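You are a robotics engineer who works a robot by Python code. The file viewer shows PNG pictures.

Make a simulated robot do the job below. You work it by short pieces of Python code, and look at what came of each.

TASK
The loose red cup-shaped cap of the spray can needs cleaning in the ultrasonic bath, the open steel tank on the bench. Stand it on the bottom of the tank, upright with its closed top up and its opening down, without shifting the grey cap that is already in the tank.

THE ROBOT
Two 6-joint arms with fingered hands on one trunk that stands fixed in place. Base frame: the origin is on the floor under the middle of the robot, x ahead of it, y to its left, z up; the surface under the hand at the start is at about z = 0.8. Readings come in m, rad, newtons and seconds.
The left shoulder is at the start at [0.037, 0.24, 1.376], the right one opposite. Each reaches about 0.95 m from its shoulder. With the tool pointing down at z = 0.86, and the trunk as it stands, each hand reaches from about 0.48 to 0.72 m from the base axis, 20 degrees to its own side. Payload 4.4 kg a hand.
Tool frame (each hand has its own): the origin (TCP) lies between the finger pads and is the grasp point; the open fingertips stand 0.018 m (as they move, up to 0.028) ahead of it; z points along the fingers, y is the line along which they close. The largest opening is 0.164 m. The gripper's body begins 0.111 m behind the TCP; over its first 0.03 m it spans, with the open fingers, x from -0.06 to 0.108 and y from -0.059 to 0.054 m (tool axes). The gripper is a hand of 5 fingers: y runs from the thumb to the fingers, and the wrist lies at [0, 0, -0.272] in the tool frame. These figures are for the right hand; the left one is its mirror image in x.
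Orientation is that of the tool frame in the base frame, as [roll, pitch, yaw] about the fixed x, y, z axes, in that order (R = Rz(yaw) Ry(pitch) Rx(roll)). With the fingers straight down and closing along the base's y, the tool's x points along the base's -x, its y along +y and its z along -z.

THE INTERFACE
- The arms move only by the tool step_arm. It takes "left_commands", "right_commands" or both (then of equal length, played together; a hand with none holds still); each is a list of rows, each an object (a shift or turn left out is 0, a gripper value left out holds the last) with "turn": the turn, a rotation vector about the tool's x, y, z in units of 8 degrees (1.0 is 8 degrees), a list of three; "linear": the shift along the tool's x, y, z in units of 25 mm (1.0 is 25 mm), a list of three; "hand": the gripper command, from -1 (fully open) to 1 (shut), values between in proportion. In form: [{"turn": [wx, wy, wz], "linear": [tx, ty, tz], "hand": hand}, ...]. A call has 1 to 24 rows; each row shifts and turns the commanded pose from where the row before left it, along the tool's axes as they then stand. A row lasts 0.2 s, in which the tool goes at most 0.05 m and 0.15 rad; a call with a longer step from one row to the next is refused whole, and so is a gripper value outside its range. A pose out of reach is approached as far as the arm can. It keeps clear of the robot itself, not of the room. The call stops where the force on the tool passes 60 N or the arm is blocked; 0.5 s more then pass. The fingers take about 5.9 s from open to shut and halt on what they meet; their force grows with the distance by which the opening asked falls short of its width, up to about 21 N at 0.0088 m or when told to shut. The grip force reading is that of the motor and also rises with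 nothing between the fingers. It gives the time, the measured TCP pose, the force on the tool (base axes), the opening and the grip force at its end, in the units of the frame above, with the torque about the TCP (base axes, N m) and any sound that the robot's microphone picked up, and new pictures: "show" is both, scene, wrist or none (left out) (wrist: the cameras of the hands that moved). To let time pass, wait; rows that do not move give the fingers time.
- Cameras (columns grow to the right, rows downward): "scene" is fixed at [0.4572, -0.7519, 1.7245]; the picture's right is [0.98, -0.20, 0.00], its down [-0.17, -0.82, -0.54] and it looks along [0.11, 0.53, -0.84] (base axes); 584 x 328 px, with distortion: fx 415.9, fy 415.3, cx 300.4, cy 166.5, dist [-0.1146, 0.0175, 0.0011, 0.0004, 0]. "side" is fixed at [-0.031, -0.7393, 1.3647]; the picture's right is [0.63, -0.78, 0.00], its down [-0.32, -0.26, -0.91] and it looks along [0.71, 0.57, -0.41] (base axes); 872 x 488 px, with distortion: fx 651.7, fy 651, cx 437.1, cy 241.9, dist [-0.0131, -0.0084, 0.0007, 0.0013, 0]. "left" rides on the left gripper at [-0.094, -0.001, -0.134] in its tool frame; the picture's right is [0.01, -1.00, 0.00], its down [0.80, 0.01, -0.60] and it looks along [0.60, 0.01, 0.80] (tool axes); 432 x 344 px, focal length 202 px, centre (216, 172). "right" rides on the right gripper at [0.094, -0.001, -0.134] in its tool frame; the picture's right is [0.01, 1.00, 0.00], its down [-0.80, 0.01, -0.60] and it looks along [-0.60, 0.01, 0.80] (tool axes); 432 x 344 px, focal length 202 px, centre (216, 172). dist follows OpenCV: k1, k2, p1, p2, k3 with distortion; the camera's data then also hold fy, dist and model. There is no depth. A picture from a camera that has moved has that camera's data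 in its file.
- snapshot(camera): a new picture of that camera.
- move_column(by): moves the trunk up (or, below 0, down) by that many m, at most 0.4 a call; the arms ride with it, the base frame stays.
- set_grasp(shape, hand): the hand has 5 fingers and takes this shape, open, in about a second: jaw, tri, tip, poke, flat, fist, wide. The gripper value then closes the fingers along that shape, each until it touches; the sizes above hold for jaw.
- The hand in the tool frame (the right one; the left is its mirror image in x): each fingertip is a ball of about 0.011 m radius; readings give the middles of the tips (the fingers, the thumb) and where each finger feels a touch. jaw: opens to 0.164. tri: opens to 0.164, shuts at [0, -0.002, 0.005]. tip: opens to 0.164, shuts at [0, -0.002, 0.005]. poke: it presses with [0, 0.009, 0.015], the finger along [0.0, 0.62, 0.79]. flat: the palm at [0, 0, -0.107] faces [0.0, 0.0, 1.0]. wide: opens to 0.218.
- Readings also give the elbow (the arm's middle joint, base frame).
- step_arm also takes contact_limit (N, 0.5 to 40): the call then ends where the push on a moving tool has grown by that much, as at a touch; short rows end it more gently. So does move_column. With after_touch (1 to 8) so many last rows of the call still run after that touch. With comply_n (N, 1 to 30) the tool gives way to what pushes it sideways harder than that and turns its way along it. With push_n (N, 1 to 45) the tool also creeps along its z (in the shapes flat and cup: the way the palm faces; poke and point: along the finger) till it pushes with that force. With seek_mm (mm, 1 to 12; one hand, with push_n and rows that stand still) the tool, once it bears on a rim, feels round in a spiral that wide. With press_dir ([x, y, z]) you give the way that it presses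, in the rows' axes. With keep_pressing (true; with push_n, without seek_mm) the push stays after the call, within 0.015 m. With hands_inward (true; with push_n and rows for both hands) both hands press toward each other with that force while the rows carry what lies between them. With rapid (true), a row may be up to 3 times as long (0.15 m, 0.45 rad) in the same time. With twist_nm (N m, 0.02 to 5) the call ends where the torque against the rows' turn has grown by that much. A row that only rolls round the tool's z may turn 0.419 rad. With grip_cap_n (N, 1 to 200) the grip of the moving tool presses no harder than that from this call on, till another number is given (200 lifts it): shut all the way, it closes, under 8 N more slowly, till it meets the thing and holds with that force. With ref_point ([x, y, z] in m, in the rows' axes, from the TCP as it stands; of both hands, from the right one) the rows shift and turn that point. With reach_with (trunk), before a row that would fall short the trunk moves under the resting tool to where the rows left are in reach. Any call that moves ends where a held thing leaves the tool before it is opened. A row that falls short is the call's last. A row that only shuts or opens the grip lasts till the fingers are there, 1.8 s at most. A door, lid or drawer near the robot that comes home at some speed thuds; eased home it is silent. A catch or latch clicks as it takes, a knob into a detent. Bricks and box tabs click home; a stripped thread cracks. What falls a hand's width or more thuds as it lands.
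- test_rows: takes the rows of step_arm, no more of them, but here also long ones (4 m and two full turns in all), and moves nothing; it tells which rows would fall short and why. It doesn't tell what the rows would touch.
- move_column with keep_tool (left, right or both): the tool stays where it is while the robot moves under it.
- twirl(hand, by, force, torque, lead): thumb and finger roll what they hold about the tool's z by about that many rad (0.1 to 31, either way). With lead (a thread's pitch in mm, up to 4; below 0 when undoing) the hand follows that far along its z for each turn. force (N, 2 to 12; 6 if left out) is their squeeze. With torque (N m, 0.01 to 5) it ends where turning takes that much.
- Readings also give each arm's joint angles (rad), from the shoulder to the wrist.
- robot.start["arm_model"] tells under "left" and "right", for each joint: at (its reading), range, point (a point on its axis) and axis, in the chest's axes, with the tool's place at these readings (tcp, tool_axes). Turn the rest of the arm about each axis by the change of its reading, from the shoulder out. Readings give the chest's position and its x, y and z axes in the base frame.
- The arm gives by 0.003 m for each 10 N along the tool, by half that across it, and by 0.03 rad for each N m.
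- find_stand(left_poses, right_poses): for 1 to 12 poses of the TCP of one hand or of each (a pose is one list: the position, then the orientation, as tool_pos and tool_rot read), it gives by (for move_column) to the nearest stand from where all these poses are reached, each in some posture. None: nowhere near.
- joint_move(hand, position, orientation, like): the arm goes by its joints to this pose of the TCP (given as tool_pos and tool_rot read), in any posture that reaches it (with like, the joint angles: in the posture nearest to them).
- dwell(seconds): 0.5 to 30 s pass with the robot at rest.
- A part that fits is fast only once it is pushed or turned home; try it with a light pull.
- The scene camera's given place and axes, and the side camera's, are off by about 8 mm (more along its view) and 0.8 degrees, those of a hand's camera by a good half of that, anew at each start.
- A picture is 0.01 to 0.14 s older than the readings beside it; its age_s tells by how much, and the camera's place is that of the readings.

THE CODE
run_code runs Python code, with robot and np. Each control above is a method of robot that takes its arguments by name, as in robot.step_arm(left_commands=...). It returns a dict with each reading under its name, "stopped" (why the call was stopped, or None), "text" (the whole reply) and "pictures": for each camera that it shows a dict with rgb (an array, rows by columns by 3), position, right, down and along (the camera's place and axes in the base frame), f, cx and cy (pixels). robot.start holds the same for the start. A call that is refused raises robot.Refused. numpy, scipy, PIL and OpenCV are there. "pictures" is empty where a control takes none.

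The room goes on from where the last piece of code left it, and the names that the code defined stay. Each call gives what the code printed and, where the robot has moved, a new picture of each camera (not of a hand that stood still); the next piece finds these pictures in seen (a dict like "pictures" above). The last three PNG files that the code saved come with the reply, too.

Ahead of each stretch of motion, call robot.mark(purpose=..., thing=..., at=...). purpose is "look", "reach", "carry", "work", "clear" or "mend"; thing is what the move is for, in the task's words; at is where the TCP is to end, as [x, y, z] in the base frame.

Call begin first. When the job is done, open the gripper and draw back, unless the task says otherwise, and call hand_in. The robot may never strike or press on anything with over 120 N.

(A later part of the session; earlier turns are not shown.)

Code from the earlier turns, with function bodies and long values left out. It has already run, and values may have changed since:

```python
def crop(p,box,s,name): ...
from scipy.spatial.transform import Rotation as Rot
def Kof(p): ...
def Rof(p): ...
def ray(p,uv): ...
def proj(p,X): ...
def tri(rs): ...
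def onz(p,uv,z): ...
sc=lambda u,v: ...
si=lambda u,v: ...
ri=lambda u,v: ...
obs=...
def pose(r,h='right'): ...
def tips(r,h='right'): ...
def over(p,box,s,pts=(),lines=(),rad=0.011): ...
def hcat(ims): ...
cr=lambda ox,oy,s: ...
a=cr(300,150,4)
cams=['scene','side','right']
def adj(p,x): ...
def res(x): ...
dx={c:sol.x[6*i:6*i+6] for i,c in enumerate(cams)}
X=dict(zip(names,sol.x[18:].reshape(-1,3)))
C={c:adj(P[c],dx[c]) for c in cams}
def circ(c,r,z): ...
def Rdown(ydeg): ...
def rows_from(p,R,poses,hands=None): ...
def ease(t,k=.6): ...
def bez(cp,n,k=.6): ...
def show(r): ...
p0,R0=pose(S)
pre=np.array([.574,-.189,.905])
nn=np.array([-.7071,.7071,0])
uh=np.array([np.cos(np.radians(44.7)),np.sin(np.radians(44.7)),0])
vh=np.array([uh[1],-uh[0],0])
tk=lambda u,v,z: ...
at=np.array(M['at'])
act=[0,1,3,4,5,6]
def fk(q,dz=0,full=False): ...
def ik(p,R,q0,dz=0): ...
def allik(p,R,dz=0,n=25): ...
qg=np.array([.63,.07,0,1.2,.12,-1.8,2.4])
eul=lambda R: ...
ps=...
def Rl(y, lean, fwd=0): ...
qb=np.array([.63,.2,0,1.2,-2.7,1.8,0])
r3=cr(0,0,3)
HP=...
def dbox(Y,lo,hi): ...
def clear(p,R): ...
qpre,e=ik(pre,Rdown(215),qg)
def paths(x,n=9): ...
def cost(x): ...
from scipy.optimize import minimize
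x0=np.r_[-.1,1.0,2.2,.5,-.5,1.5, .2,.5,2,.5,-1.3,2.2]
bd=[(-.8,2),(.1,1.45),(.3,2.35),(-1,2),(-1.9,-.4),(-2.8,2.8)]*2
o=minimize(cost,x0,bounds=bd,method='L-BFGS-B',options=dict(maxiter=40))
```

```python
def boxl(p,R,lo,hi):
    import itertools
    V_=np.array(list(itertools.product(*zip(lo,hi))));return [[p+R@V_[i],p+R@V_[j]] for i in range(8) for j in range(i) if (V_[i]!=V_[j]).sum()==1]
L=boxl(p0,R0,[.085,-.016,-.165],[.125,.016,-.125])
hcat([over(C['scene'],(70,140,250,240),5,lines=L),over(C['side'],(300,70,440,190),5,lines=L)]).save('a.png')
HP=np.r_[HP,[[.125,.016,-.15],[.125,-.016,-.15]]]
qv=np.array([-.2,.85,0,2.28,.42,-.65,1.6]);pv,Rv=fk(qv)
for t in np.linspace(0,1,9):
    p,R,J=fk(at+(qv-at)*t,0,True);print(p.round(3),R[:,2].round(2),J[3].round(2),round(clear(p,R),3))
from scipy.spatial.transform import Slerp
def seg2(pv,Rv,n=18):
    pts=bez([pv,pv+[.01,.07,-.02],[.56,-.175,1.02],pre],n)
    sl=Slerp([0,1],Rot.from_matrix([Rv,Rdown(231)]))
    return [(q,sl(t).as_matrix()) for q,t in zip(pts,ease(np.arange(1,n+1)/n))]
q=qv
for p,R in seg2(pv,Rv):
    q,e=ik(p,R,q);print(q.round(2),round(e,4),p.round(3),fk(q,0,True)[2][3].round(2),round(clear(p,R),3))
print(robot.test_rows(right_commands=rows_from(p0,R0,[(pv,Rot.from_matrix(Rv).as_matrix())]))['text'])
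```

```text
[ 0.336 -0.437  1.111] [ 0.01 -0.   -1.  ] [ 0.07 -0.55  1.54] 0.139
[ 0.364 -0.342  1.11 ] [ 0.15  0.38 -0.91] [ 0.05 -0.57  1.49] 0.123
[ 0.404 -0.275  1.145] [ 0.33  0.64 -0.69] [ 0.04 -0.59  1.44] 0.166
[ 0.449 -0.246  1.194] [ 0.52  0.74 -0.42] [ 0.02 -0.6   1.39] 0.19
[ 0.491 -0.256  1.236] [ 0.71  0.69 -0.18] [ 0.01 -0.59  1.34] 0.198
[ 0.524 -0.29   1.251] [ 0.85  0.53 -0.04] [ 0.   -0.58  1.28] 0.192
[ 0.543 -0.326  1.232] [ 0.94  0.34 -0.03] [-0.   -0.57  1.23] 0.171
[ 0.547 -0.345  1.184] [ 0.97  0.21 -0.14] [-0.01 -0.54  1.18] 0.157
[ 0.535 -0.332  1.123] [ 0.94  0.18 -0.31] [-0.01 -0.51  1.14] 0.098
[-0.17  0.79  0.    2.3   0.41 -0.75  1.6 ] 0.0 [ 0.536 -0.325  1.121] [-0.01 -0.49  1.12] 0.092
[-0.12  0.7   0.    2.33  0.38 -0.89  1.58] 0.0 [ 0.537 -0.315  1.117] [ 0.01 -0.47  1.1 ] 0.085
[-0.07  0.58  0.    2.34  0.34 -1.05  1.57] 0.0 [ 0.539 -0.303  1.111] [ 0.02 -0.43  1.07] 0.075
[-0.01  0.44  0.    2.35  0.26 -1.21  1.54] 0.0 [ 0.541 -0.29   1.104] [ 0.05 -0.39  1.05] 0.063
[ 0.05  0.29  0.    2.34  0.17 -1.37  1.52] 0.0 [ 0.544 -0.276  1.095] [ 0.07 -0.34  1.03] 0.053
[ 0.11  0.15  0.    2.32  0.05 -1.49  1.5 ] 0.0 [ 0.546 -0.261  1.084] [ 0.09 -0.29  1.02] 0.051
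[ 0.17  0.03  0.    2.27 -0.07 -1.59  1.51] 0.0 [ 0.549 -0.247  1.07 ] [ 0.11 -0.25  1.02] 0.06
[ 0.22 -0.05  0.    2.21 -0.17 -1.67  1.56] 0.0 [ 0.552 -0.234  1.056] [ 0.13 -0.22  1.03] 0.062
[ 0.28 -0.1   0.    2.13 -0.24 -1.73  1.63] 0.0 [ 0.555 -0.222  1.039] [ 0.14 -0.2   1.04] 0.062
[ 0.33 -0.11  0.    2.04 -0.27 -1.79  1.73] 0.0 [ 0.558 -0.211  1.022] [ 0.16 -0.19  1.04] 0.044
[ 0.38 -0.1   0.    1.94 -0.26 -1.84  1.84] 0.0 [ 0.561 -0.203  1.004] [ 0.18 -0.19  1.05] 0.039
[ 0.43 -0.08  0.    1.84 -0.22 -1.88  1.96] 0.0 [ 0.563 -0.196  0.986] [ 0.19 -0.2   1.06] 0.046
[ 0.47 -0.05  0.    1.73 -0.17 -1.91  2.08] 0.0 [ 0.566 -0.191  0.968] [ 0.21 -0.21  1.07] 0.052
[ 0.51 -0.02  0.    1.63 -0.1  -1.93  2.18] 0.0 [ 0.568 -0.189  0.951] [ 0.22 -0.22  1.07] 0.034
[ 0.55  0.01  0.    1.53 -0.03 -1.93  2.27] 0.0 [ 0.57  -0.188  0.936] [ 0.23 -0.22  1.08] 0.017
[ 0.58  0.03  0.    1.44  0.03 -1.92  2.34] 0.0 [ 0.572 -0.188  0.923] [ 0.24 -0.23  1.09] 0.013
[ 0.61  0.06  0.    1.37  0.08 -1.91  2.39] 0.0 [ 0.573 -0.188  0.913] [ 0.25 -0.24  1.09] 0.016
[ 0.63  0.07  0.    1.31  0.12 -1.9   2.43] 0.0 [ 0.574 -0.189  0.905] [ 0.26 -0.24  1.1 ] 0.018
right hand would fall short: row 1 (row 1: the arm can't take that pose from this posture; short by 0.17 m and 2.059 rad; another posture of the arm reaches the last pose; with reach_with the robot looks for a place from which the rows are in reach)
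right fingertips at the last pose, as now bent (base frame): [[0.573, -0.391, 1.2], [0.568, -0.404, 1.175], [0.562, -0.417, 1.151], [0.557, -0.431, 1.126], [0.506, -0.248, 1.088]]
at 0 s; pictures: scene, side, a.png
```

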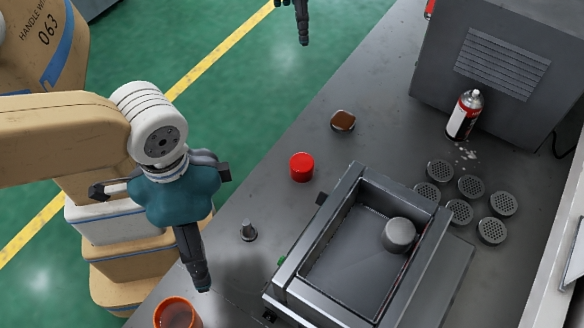

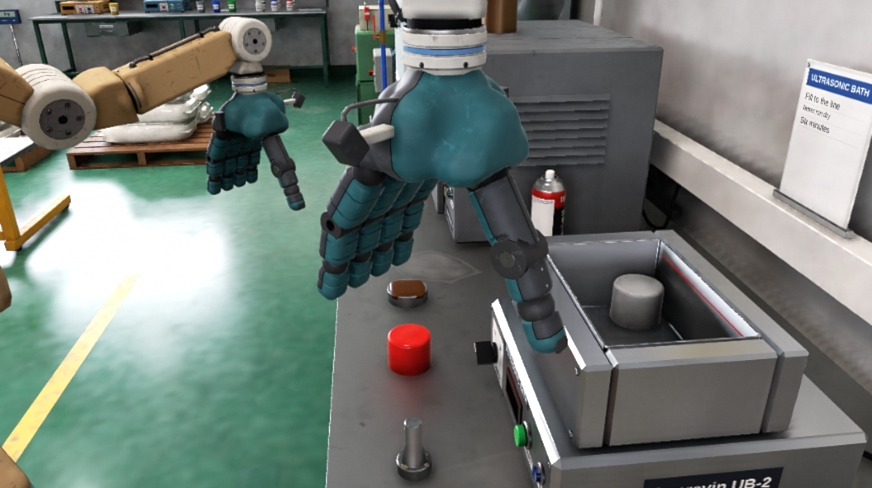

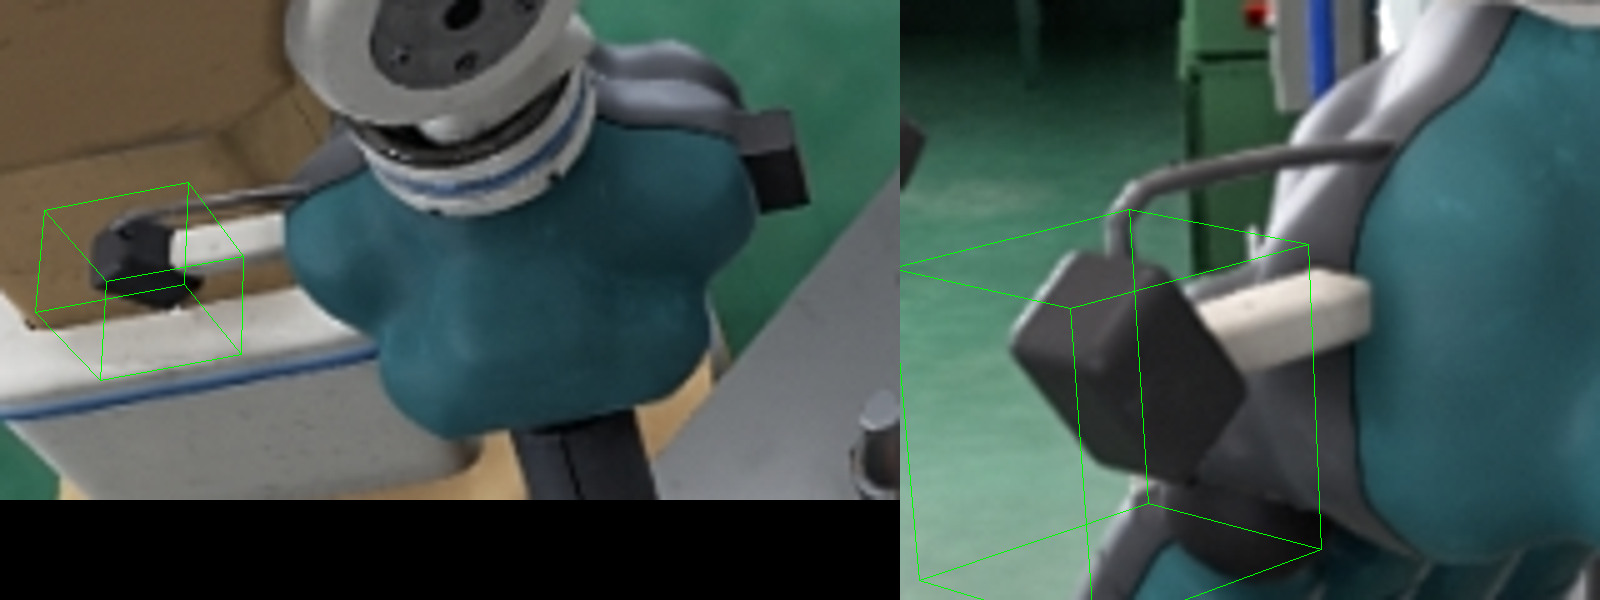

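```python
qv=np.array([-.22,.88,0,2.32,.35,-.55,1.6]);pv,Rv=fk(qv);print(pv,clear(pv,Rv))
robot.mark(purpose='reach',thing='red cap',at=[.574,-.189,.845])
r=robot.joint_move(hand='right',position=pv.tolist(),orientation=eul(Rv),like=qv.tolist());print(r['text'])
p,R=pose(r);n=18
pl=seg2(p,R,n);tt=ease(np.arange(1,n+1)/n)
pl=[(q+np.array([0,.012,0])*np.sin(np.pi*t),Rot.from_rotvec(np.array([.5,0,.85])*np.radians(9)*np.sin(np.pi*t)).as_matrix()@Q) for (q,Q),t in zip(pl,tt)]
rows=rows_from(p,R,pl,-1+.66*np.clip(np.arange(1,n+1)/11,0,1))
q=np.array(r['right_joint angles']);ok=r['stopped'] is None and np.abs(q-qv).max()<.3
for i,(a_,B_) in enumerate(pl):
    q,e=ik(a_,B_,q);c=clear(a_,B_);print(q.round(2),round(e,4),round(c,3));ok&=(e<.003) and (c>.03 or i>12)
tx=robot.test_rows(right_commands=rows)['text'];print(tx,ok)
if ok and 'would fall short' not in tx:
    r=robot.step_arm(right_commands=rows);print(r['text'])
```

```text
[ 0.5305 -0.3172  1.1579] 0.14382280177533713
t: 3.5
left_tool_pos: [0.6528, 0.2419, 0.9622]
left_tool_rot: [3.14, -0.001, -3.142]
left_wrist_force: [0.0, 0.5, -0.1]
left_torque: [-0.01, 0.01, -0.01]
left_finger_gap: 0.1636
left_grasp_force: 0.1
left_shape: jaw
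left_fingertips: [[-0.043, 0.0923, 0.0059], [-0.0137, 0.0936, 0.0059], [0.0144, 0.094, 0.0061], [0.0425, 0.0929, 0.0057], [0.0003, -0.0972, 0.0025]]
left_joint angles: [0.878, 0.234, 0.0, 1.014, 0.267, -1.861, 1.703]
left_elbow: [0.3304, 0.2762, 1.1727]
right_tool_pos: [0.5319, -0.3178, 1.1564]
right_tool_rot: [1.966, -1.021, 1.454]
right_wrist_force: [-0.3, 0.1, 0.7]
right_torque: [-0.02, 0.0, -0.01]
right_finger_gap: 0.1637
right_grasp_force: 0.0
right_shape: jaw
right_fingertips: [[0.0433, 0.0934, 0.007], [0.0136, 0.0925, 0.0063], [-0.0143, 0.0926, 0.0068], [-0.0433, 0.0923, 0.0069], [-0.0002, -0.0953, 0.004]]
right_joint angles: [-0.23, 0.894, 0.0, 2.342, 0.318, -0.555, 1.641]
right_elbow: [-0.0243, -0.5178, 1.1437]
trunk travel left (down, up): [-0.621, 0.121]
chest position: [0.0072, -0.0028, 1.3652]
chest axes: [[1.0, 0.0, -0.0088], [0.0, 1.0, 0.0014], [0.0088, -0.0014, 1.0]]
[-0.19  0.81  0.    2.34  0.37 -0.65  1.56] 0.0 0.135
[-0.14  0.72  0.    2.36  0.38 -0.78  1.54] 0.0 0.125
[-0.09  0.61  0.    2.38  0.37 -0.93  1.51] 0.0 0.111
[-0.04  0.48  0.    2.39  0.34 -1.09  1.49] 0.0 0.094
[ 0.02  0.35  0.    2.38  0.29 -1.25  1.48] 0.0 0.079
[ 0.08  0.22  0.    2.36  0.21 -1.39  1.47] 0.0 0.068
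[ 0.13  0.11  0.    2.32  0.12 -1.52  1.49] 0.0 0.067
[ 0.19  0.02  0.    2.26  0.04 -1.62  1.52] 0.0 0.075
[ 0.25 -0.03  0.    2.19 -0.04 -1.7   1.58] 0.0 0.069
[ 0.3  -0.06  0.    2.1  -0.09 -1.76  1.67] 0.0 0.053
[ 0.35 -0.07  0.    2.   -0.12 -1.82  1.77] 0.0 0.043
[ 0.41 -0.06  0.    1.89 -0.12 -1.87  1.89] 0.0 0.047
[ 0.45 -0.04  0.    1.78 -0.1  -1.9   2.01] 0.0 0.052
[ 0.5  -0.02  0.    1.66 -0.06 -1.92  2.12] 0.0 0.034
[ 0.54  0.01  0.    1.56 -0.01 -1.92  2.23] 0.0 0.017
[ 0.58  0.03  0.    1.46  0.04 -1.92  2.31] 0.0 0.012
[ 0.61  0.06  0.    1.37  0.09 -1.91  2.38] 0.0 0.016
[ 0.63  0.07  0.    1.31  0.12 -1.9   2.43] 0.0 0.018
every row is in reach
right fingertips at the last pose, as now bent (base frame): [[0.547, -0.288, 0.899], [0.525, -0.27, 0.899], [0.503, -0.252, 0.899], [0.48, -0.234, 0.899], [0.632, -0.113, 0.902]] True
t: 8.2
left_tool_pos: [0.653, 0.2432, 0.9633]
left_tool_rot: [3.142, -0.001, -3.142]
left_wrist_force: [0.3, -0.1, 0.1]
left_torque: [-0.01, -0.01, -0.01]
left_finger_gap: 0.1636
left_grasp_force: 0.0
left_shape: jaw
left_fingertips: [[-0.043, 0.0923, 0.0059], [-0.0137, 0.0936, 0.0059], [0.0144, 0.094, 0.0061], [0.0425, 0.0929, 0.0057], [0.0003, -0.0972, 0.0025]]
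left_joint angles: [0.873, 0.232, 0.0, 1.03, 0.267, -1.868, 1.707]
left_elbow: [0.3293, 0.2757, 1.1699]
right_tool_pos: [0.5732, -0.1889, 0.9059]
right_tool_rot: [-3.141, 0.005, -0.676]
right_wrist_force: [-0.4, 0.1, 0.0]
right_torque: [-0.01, 0.02, 0.01]
right_finger_gap: 0.1096
right_grasp_force: 0.0
right_shape: jaw
right_fingertips: [[0.0434, 0.0657, 0.0074], [0.0141, 0.0661, 0.0067], [-0.014, 0.066, 0.0074], [-0.0428, 0.0655, 0.0065], [-0.0003, -0.0694, 0.0033]]
right_joint angles: [0.609, 0.066, 0.0, 1.368, 0.115, -1.943, 2.423]
right_elbow: [0.2567, -0.2387, 1.0936]
right joints allow a turn about the tool's z of: [0.524, -5.411]
trunk travel left (down, up): [-0.621, 0.121]
chest position: [0.0119, 0.0003, 1.3649]
chest axes: [[0.9999, 0.0, -0.0109], [0.0, 1.0, -0.0003], [0.0109, 0.0003, 0.9999]]
at 8 s; pictures: scene, right, side
```

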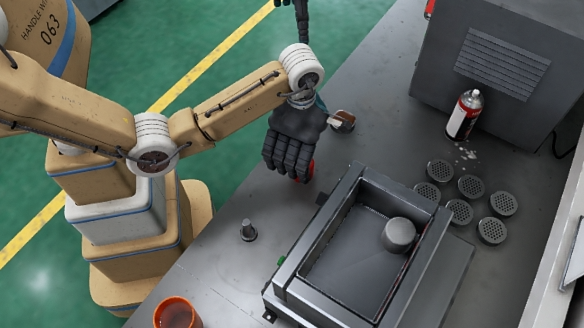

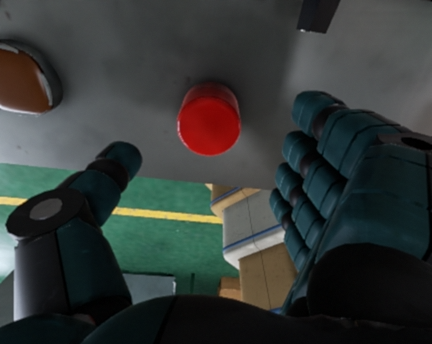

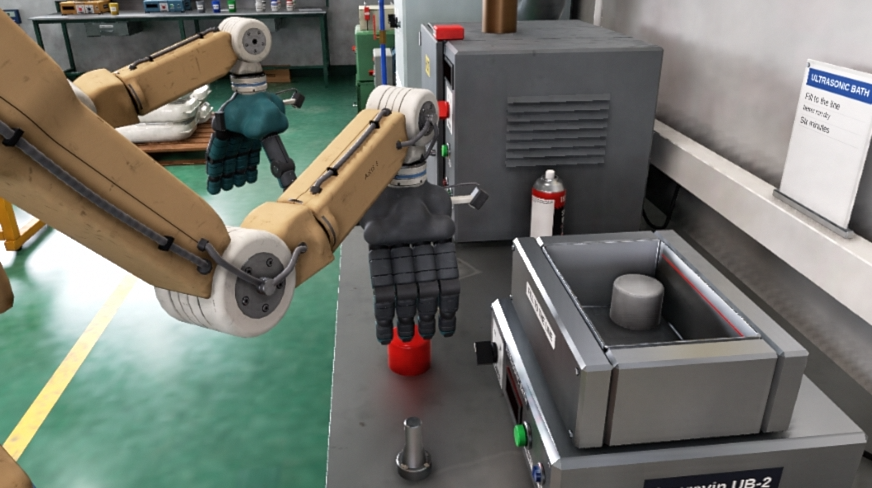

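```python
P2=dict(seen);r2=r
W=adj(P2['right'],dx['right']);p,R=pose(r)
for cam in (W,P2['right']):
    print(onz(cam,(209.3,126),.851),tri([ray(cam,(209.3,126)),ray(C['scene'],obs['red']['scene']),ray(C['side'],obs['red']['side'])]))
L=[circ(X['red'],.032,X['red'][2]),circ(X['red'],.032,.803)]
over(W,(0,0,432,344),4,list(tips(r)),L).save('a.png')
over(adj(P2['side'],dx['side']),(340,170,520,390),5,list(tips(r)),L).save('b.png')
over(W,(160,65,260,165),10,[],L).save('c.png')
```

```text
[ 0.5805 -0.1894  0.851 ] (array([ 0.5765, -0.1865,  0.8473]), [0.003, 0.0032, 0.0009])
[ 0.585  -0.1892  0.851 ] (array([ 0.5786, -0.1848,  0.8446]), [0.0046, 0.0048, 0.0018])
at 8 s; pictures: a.png, b.png, c.png
```

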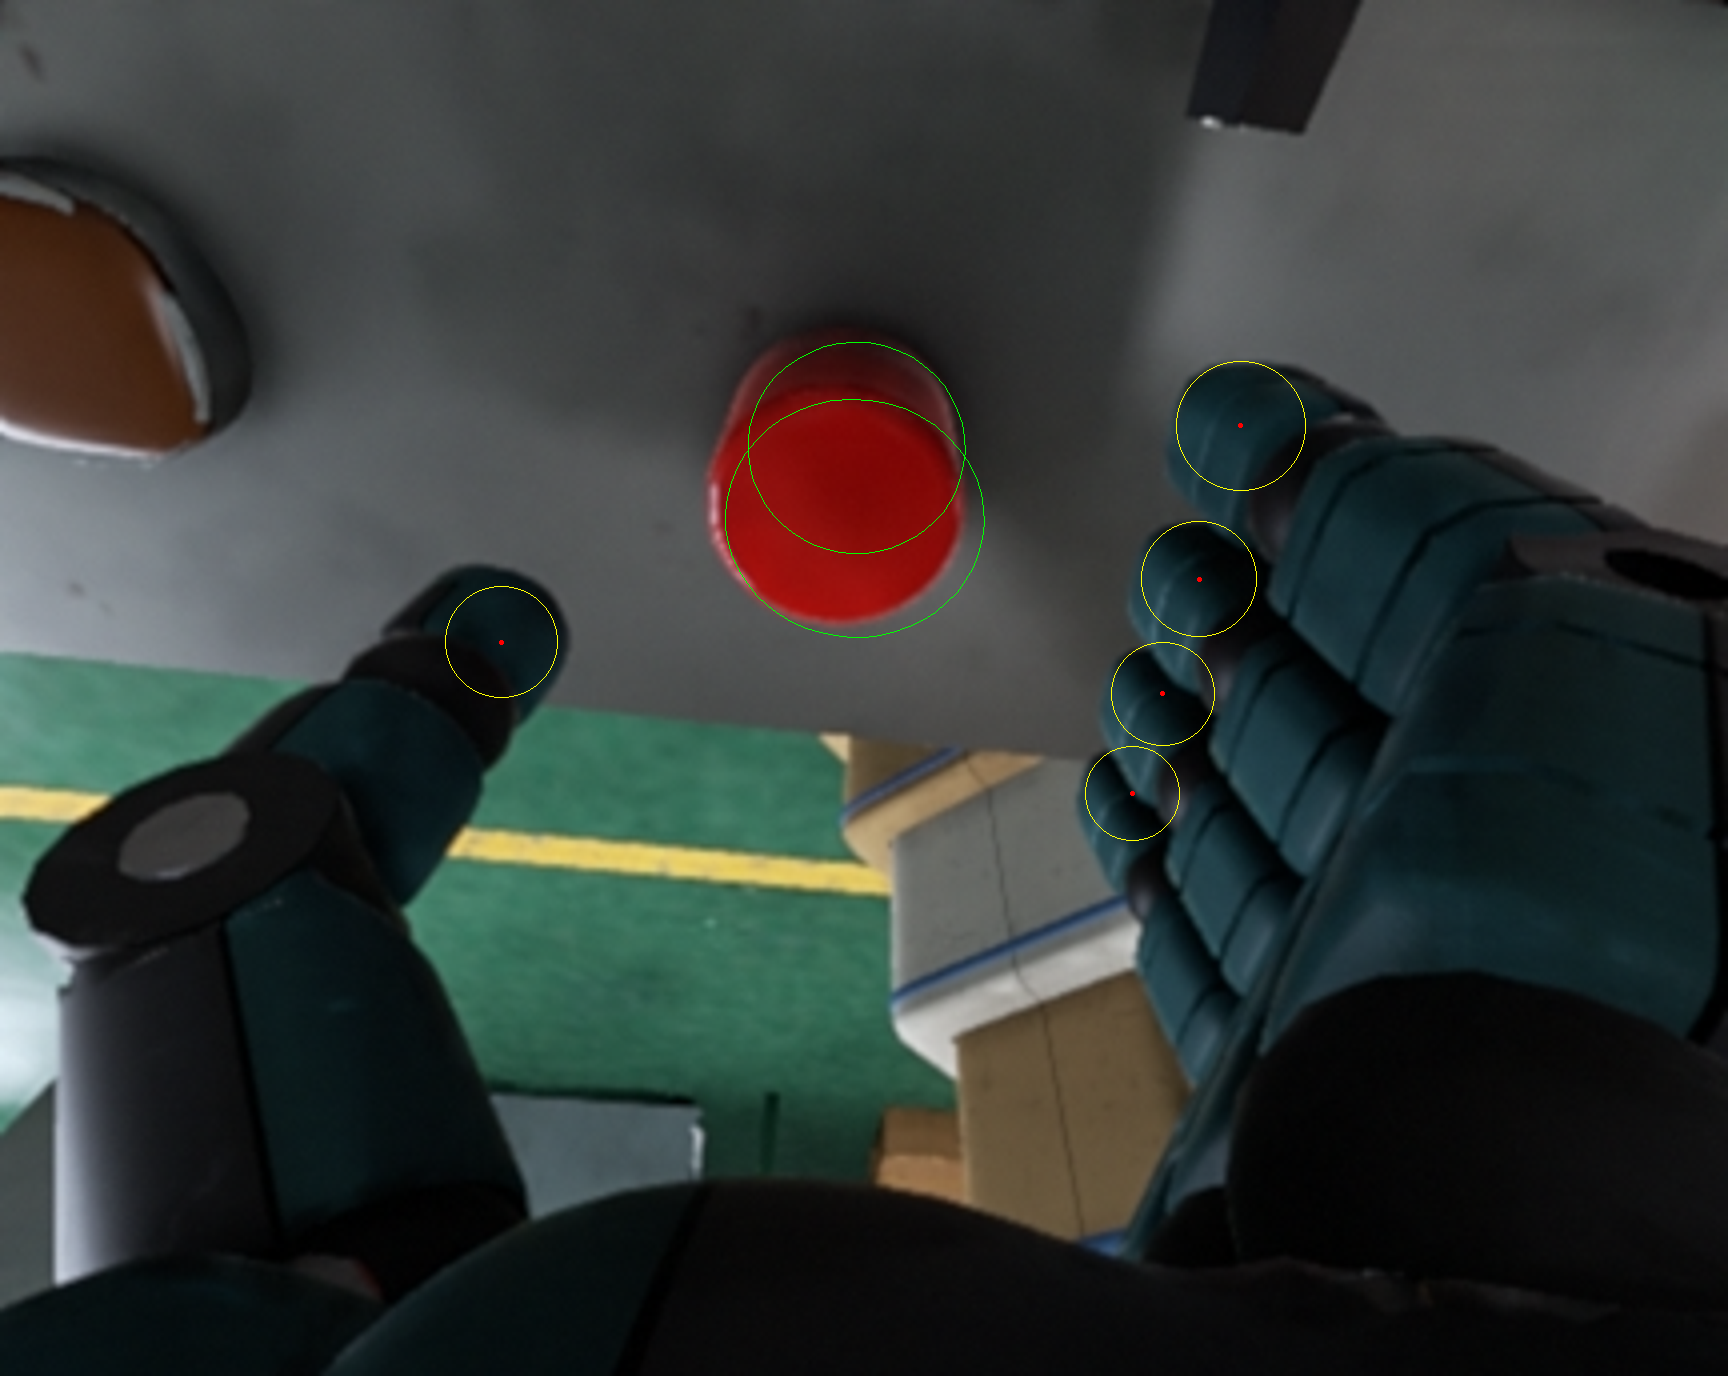

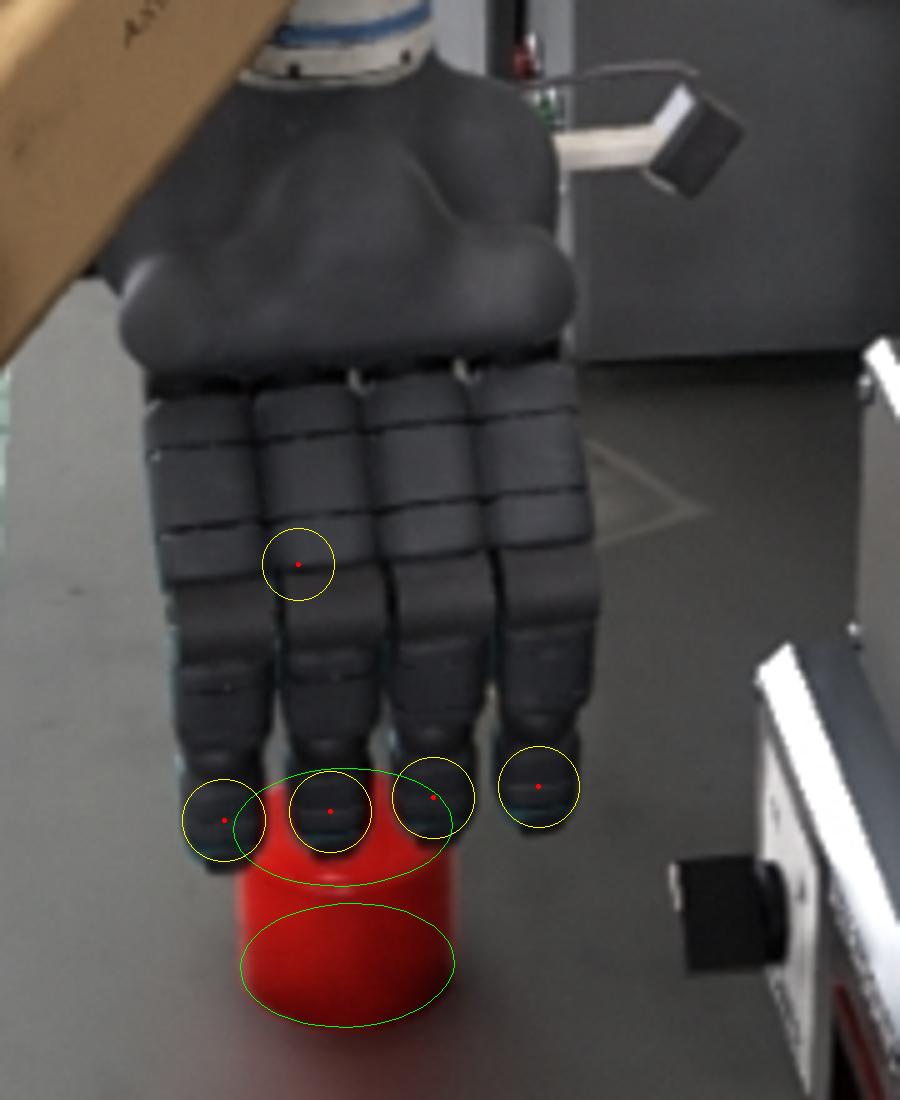

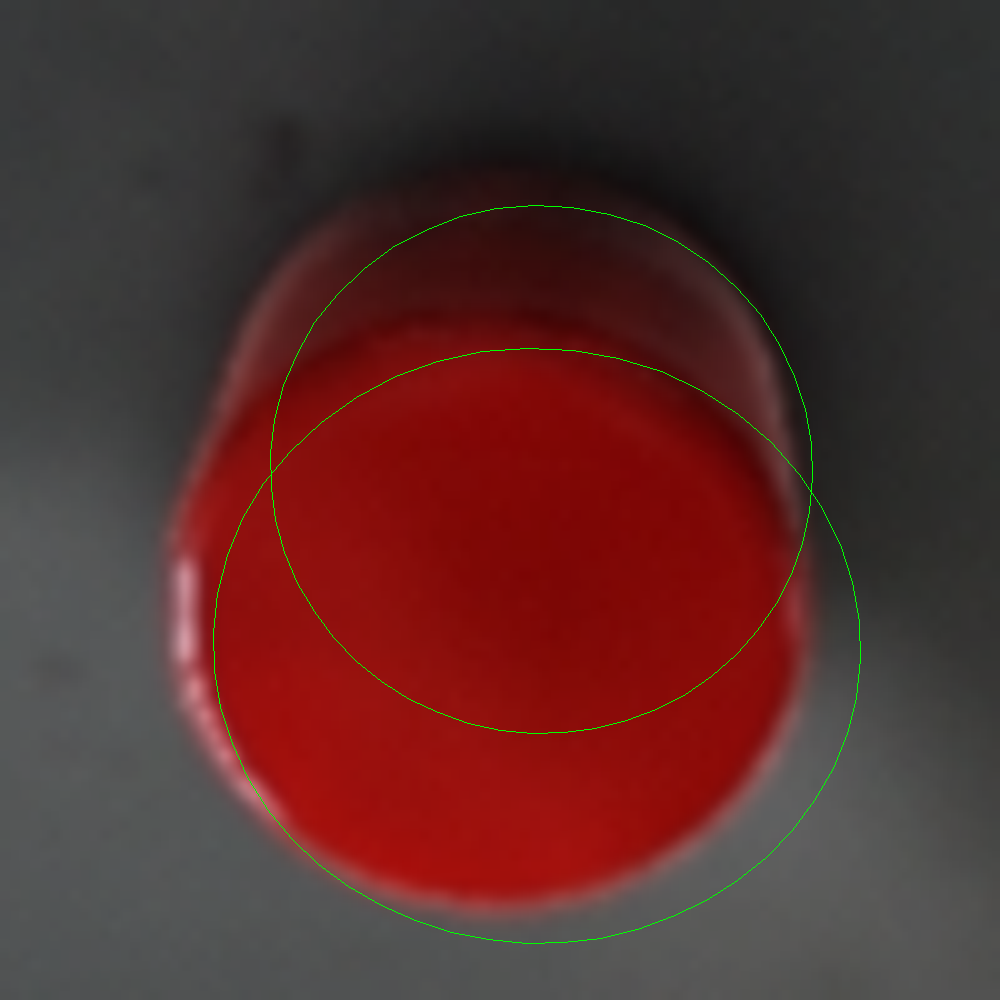

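```python
hv=lambda g:1-2*g/.164
g=np.array([.5765,-.1875,.836]);n=5
pl=[(p+(g-p)*np.array([min(1,2*t),min(1,2*t),t]),Rdown(231)) for t in ease(np.arange(1,n+1)/n)]
rows=rows_from(p,R,pl,[hv(x) for x in np.linspace(.105,.085,n)])+[{'hand':hv(.052)},{},{}]
robot.mark(purpose='reach',thing='red cap',at=g.tolist())
r=robot.step_arm(right_commands=rows,grip_cap_n=10);print(r['text'])
```

```text
t: 10.9
left_tool_pos: [0.6529, 0.2432, 0.9632]
left_tool_rot: [3.142, -0.001, -3.142]
left_wrist_force: [-0.2, -0.8, -0.4]
left_mean force: [-0.36, 0.24, -0.26]
left_torque: [0.01, 0.0, -0.03]
left_finger_gap: 0.1636
left_grasp_force: 0.1
left_shape: jaw
left_fingertips: [[-0.043, 0.0923, 0.0059], [-0.0137, 0.0936, 0.0059], [0.0144, 0.094, 0.0061], [0.0425, 0.0929, 0.0057], [0.0003, -0.0972, 0.0025]]
left_joint angles: [0.873, 0.232, 0.0, 1.03, 0.267, -1.868, 1.707]
left_elbow: [0.3293, 0.2757, 1.1699]
right_tool_pos: [0.5762, -0.1878, 0.8346]
right_tool_rot: [-3.139, -0.002, -0.684]
right_wrist_force: [-0.3, -0.1, 0.6]
right_mean force: [0.09, 0.08, 0.1]
right_torque: [-0.02, -0.03, 0.02]
right_finger_gap: 0.059
right_grasp_force: 10.1
right_shape: jaw
right_fingertips: [[0.0432, 0.0401, 0.0061], [0.014, 0.04, 0.0062], [-0.0145, 0.0397, 0.0064], [-0.0433, 0.0397, 0.006], [-0.0001, -0.0427, 0.003]]
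right_touch: [-, [0.0097, 0.0311, 0.006], [-0.0106, 0.0302, 0.0057], -, [0.0016, -0.0324, 0.0032]]
right_joint angles: [0.574, 0.044, 0.0, 1.208, 0.08, -1.742, 2.409]
right_elbow: [0.2429, -0.2353, 1.0844]
right joints allow a turn about the tool's z of: [0.524, -5.411]
trunk travel left (down, up): [-0.621, 0.121]
chest position: [0.0118, 0.0004, 1.3649]
chest axes: [[0.9999, 0.0, -0.0108], [0.0, 1.0, -0.0004], [0.0108, 0.0004, 0.9999]]
at 11 s; pictures: scene, right, side
```

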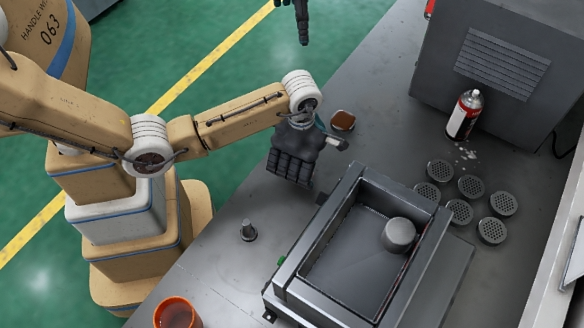

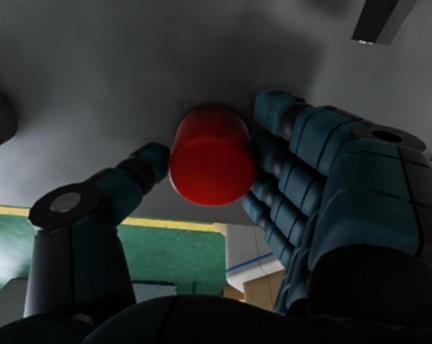

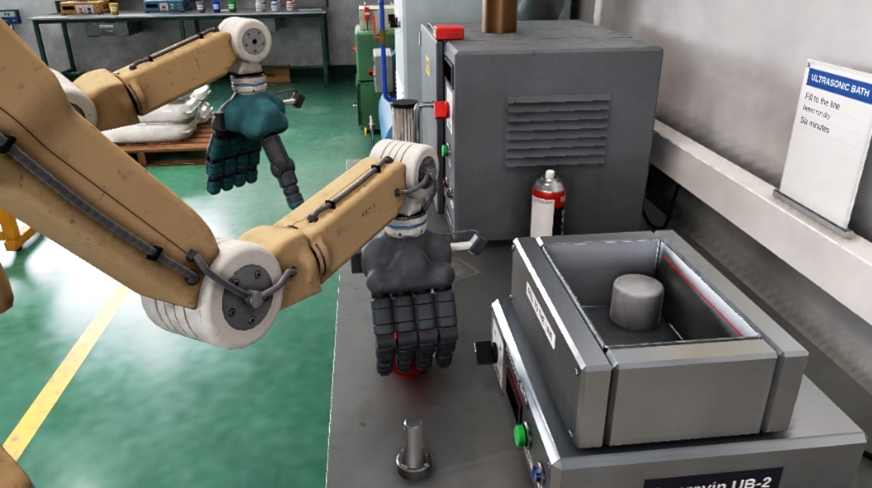

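```python
P3=dict(seen);r3_=r;p,R=pose(r);W=adj(P3['right'],dx['right'])
for uv,xx in(((64,202),.016),((385,135),.05),((385,135),.056)):
    o,d=ray(W,uv);o=R.T@(o-p);d=R.T@d;print(o+d*(xx-o[0])/d[0])
print('model err',fk(np.array(r['right_joint angles']))[0]-p)
HP=np.array([[.056,.053,.018],[-.056,.053,.018],[0,-.06,.018],[.06,.09,-.05],[-.06,.09,-.05],[0,-.085,-.05],[.115,0,-.125],[.115,0,-.16],[.064,-.06,-.11],[-.064,-.06,-.11]]+[[.032*np.cos(t),.032*np.sin(t),.036] for t in np.arange(8)*np.pi/4])
n=22;ov=tk(.116,.069,1.072)
pts=bez([p,p+[0,0,.13],[.58,-.18,1.10],[.61,-.25,1.13],ov+[0,.12,.02],ov],n)
# the least smooth forward tilt that keeps the wrist inside its range
q=np.array(r['right_joint angles']);need=[]
for x in pts:
    for f in range(0,35):
        q1,e=ik(x,Rl(233,0,f),q)
        if e<5e-4 and q1[5]>-1.94:break
    q=q1;need.append(f)
print(need)
for x in pts:print(x)
```

```text
[ 0.016  -0.074  -0.0591]
[ 0.05    0.0762 -0.049 ]
[ 0.056   0.0648 -0.0613]
model err [-0.0076 -0.0001  0.0084]
[0, 0, 0, 0, 0, 8, 14, 19, 23, 27, 29, 28, 26, 23, 19, 16, 13, 10, 7, 5, 2, 0]
[ 0.5762 -0.1878  0.8458]
[ 0.5763 -0.1877  0.8605]
[ 0.5764 -0.1877  0.8784]
[ 0.5768 -0.1878  0.899 ]
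[ 0.5774 -0.1883  0.922 ]
[ 0.5784 -0.1896  0.9471]
[ 0.58   -0.1923  0.9738]
[ 0.5823 -0.1973  1.0015]
[ 0.5858 -0.2059  1.0293]
[ 0.5904 -0.22    1.0553]
[ 0.5962 -0.2408  1.0764]
[ 0.6023 -0.2673  1.0899]
[ 0.6077 -0.2961  1.096 ]
[ 0.6122 -0.325   1.0971]
[ 0.6156 -0.353   1.0953]
[ 0.6183 -0.3796  1.0919]
[ 0.6201 -0.4043  1.0878]
[ 0.6214 -0.427   1.0837]
[ 0.6222 -0.4472  1.0798]
[ 0.6227 -0.4647  1.0765]
[ 0.6229 -0.4792  1.0739]
[ 0.6229 -0.4902  1.072 ]
at 11 s; pictures: none, as the robot has not moved
```

```python
n=24;ov=tk(.124,.065,1.068)
pts=bez([p,p+[0,0,.13],[.585,-.19,1.10],[.61,-.26,1.125],ov+[0,.12,.025],ov],n)
tilt=np.array([0,.5,2,4.5,8,12,16.5,20.5,24,26.5,28,28,27,24.5,21.5,18.5,15.5,12.5,9.5,7,4.8,2.8,1.2,0])
ys=231+6*ease(np.arange(1,n+1)/n)
pl=[(x,Rl(y,0,f)) for x,y,f in zip(pts,ys,tilt)]
q=np.array(r['right_joint angles']);ok=True
for x,Q in pl:
    q,e=ik(x,Q,q);c=clear(x,Q);print(q.round(2),round(e,4),x.round(3),round(c,3));ok&=e<.001 and c>.017
rows=rows_from(p,R,pl);tx=robot.test_rows(right_commands=rows)['text'];print(tx,ok)
if ok and 'would fall short' not in tx:
    robot.mark(purpose='carry',thing='red cap',at=tk(.124,.065,.948).tolist())
    r=robot.step_arm(right_commands=rows);show(r)
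```

```text
[ 0.61  0.05  0.    1.16  0.1  -1.73  2.41] 0.0 [ 0.576 -0.188  0.844] 0.019
[ 0.6   0.05  0.    1.2   0.1  -1.77  2.41] 0.0 [ 0.576 -0.188  0.857] 0.019
[ 0.59  0.05  0.    1.27  0.09 -1.8   2.4 ] 0.0 [ 0.577 -0.188  0.873] 0.023
[ 0.57  0.05  0.    1.37  0.08 -1.82  2.4 ] 0.0 [ 0.577 -0.188  0.89 ] 0.025
[ 0.54  0.04  0.    1.47  0.06 -1.84  2.39] 0.0 [ 0.578 -0.189  0.91 ] 0.023
[ 0.51  0.04  0.    1.58  0.04 -1.85  2.38] 0.0 [ 0.578 -0.19   0.932] 0.022
[ 0.48  0.03  0.    1.68  0.03 -1.85  2.37] 0.0 [ 0.58  -0.193  0.955] 0.035
[ 0.46  0.04  0.    1.77  0.02 -1.85  2.36] 0.0 [ 0.582 -0.196  0.979] 0.058
[ 0.46  0.06  0.    1.84  0.03 -1.86  2.35] 0.0 [ 0.584 -0.202  1.004] 0.061
[ 0.47  0.09  0.    1.89  0.06 -1.88  2.36] 0.0 [ 0.588 -0.211  1.028] 0.052
[ 0.5   0.15  0.    1.92  0.12 -1.9   2.39] 0.0 [ 0.592 -0.223  1.052] 0.051
[ 0.53  0.24  0.    1.92  0.22 -1.93  2.42] 0.0 [ 0.597 -0.241  1.071] 0.057
[ 0.57  0.33  0.    1.88  0.32 -1.94  2.45] 0.0 [ 0.603 -0.264  1.085] 0.057
[ 0.61  0.42  0.    1.82  0.43 -1.95  2.46] 0.0 [ 0.608 -0.289  1.093] 0.053
[ 0.64  0.5   0.    1.74  0.51 -1.96  2.45] 0.0 [ 0.613 -0.314  1.095] 0.047
[ 0.67  0.55  0.    1.65  0.57 -1.96  2.42] 0.0 [ 0.616 -0.34   1.095] 0.044
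[ 0.7   0.6   0.    1.56  0.61 -1.96  2.37] 0.0 [ 0.619 -0.364  1.092] 0.039
[ 0.73  0.63  0.    1.46  0.63 -1.96  2.32] 0.0 [ 0.622 -0.387  1.088] 0.036
[ 0.77  0.65  0.    1.35  0.63 -1.96  2.26] 0.0 [ 0.623 -0.408  1.084] 0.033
[ 0.8   0.66  0.    1.25  0.62 -1.96  2.2 ] 0.0 [ 0.624 -0.427  1.08 ] 0.03
[ 0.83  0.68  0.    1.16  0.61 -1.95  2.14] 0.0 [ 0.625 -0.445  1.076] 0.028
[ 0.87  0.68  0.    1.07  0.59 -1.94  2.08] 0.0 [ 0.626 -0.46   1.073] 0.025
[ 0.9   0.69  0.    0.98  0.57 -1.93  2.04] 0.0 [ 0.626 -0.472  1.07 ] 0.023
[ 0.92  0.69  0.    0.91  0.56 -1.92  2.  ] 0.0 [ 0.626 -0.482  1.068] 0.022
every row is in reach
right fingertips at the last pose, as now bent (base frame): [[0.64, -0.537, 1.066], [0.616, -0.521, 1.066], [0.592, -0.506, 1.066], [0.568, -0.49, 1.066], [0.649, -0.444, 1.068]] True
stopped None
t 16.1
right_tool_pos [0.6265, -0.4819, 1.0713]
right_tool_rot [3.136, 0.002, -0.571]
right_wrist_force [-1.0, 0.2, 0.1]
right_torque [-0.02, -0.04, 0.02]
right_finger_gap 0.0587
right_grasp_force 10.0
right_shape jaw
right_fingertips [[0.0432, 0.0401, 0.0061], [0.014, 0.04, 0.0062], [-0.0145, 0.0397, 0.0064], [-0.0433, 0.0397, 0.006], [0.0006, -0.0442, 0.0026]]
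right_touch [None, [0.0101, 0.0322, 0.0064], [-0.0111, 0.0314, 0.0058], None, [0.0004, -0.032, 0.0037]]
right_joint angles [0.901, 0.709, 0.0, 0.998, 0.583, -1.974, 2.028]
right_elbow [0.3101, -0.4265, 1.2448]
right joints allow a turn about the tool's z of [0.873, -4.887]
at 16 s; pictures: scene, right, side
```

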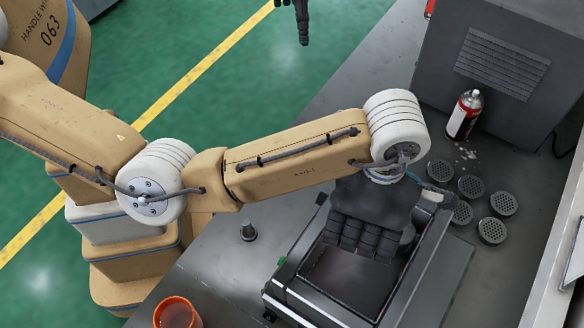

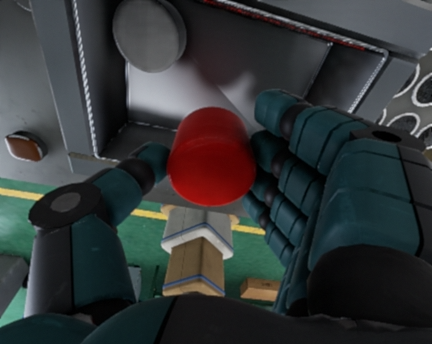

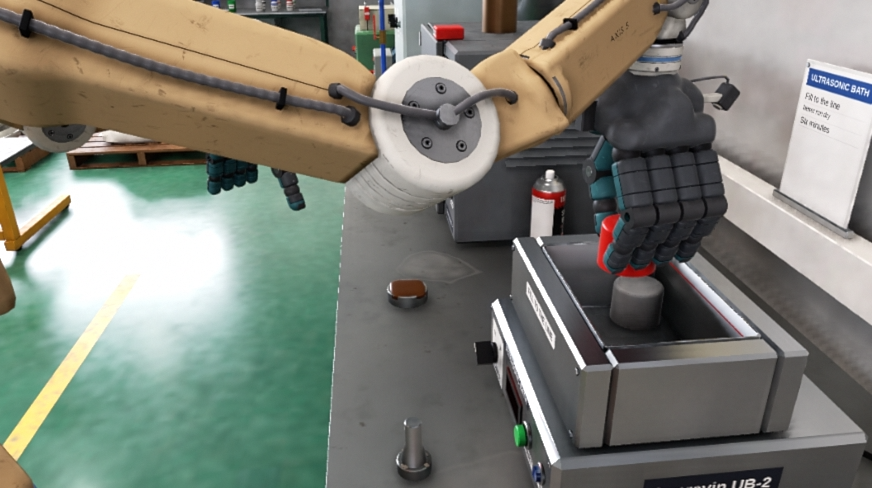

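```python
P4=dict(seen);r4=r;p,R=pose(r);C4={c:adj(P4[c],dx[c]) for c in cams}
L=[circ(X['grey'],.032,X['grey'][2]),[X[k] for k in 'ABCDA']]
K=[[p+R@np.array(v) for v in([.058,.092,-.052],[-.058,.092,-.052],[-.058,.06,-.052],[.058,.06,-.052],[.058,.092,-.052])]]
K2=[[np.r_[v[:2],1.009] for v in K[0]]]
over(C4['right'],(0,0,432,260),4,[],L+K2+[circ(p,.032,.914)]).save('a.png')
over(C4['scene'],(260,150,470,328),6,list(tips(r)),L+K+K2).save('b.png')
over(C4['side'],(510,110,810,380),4,list(tips(r)),L+K+K2).save('c.png')
```

```text
at 16 s; pictures: a.png, b.png, c.png
```

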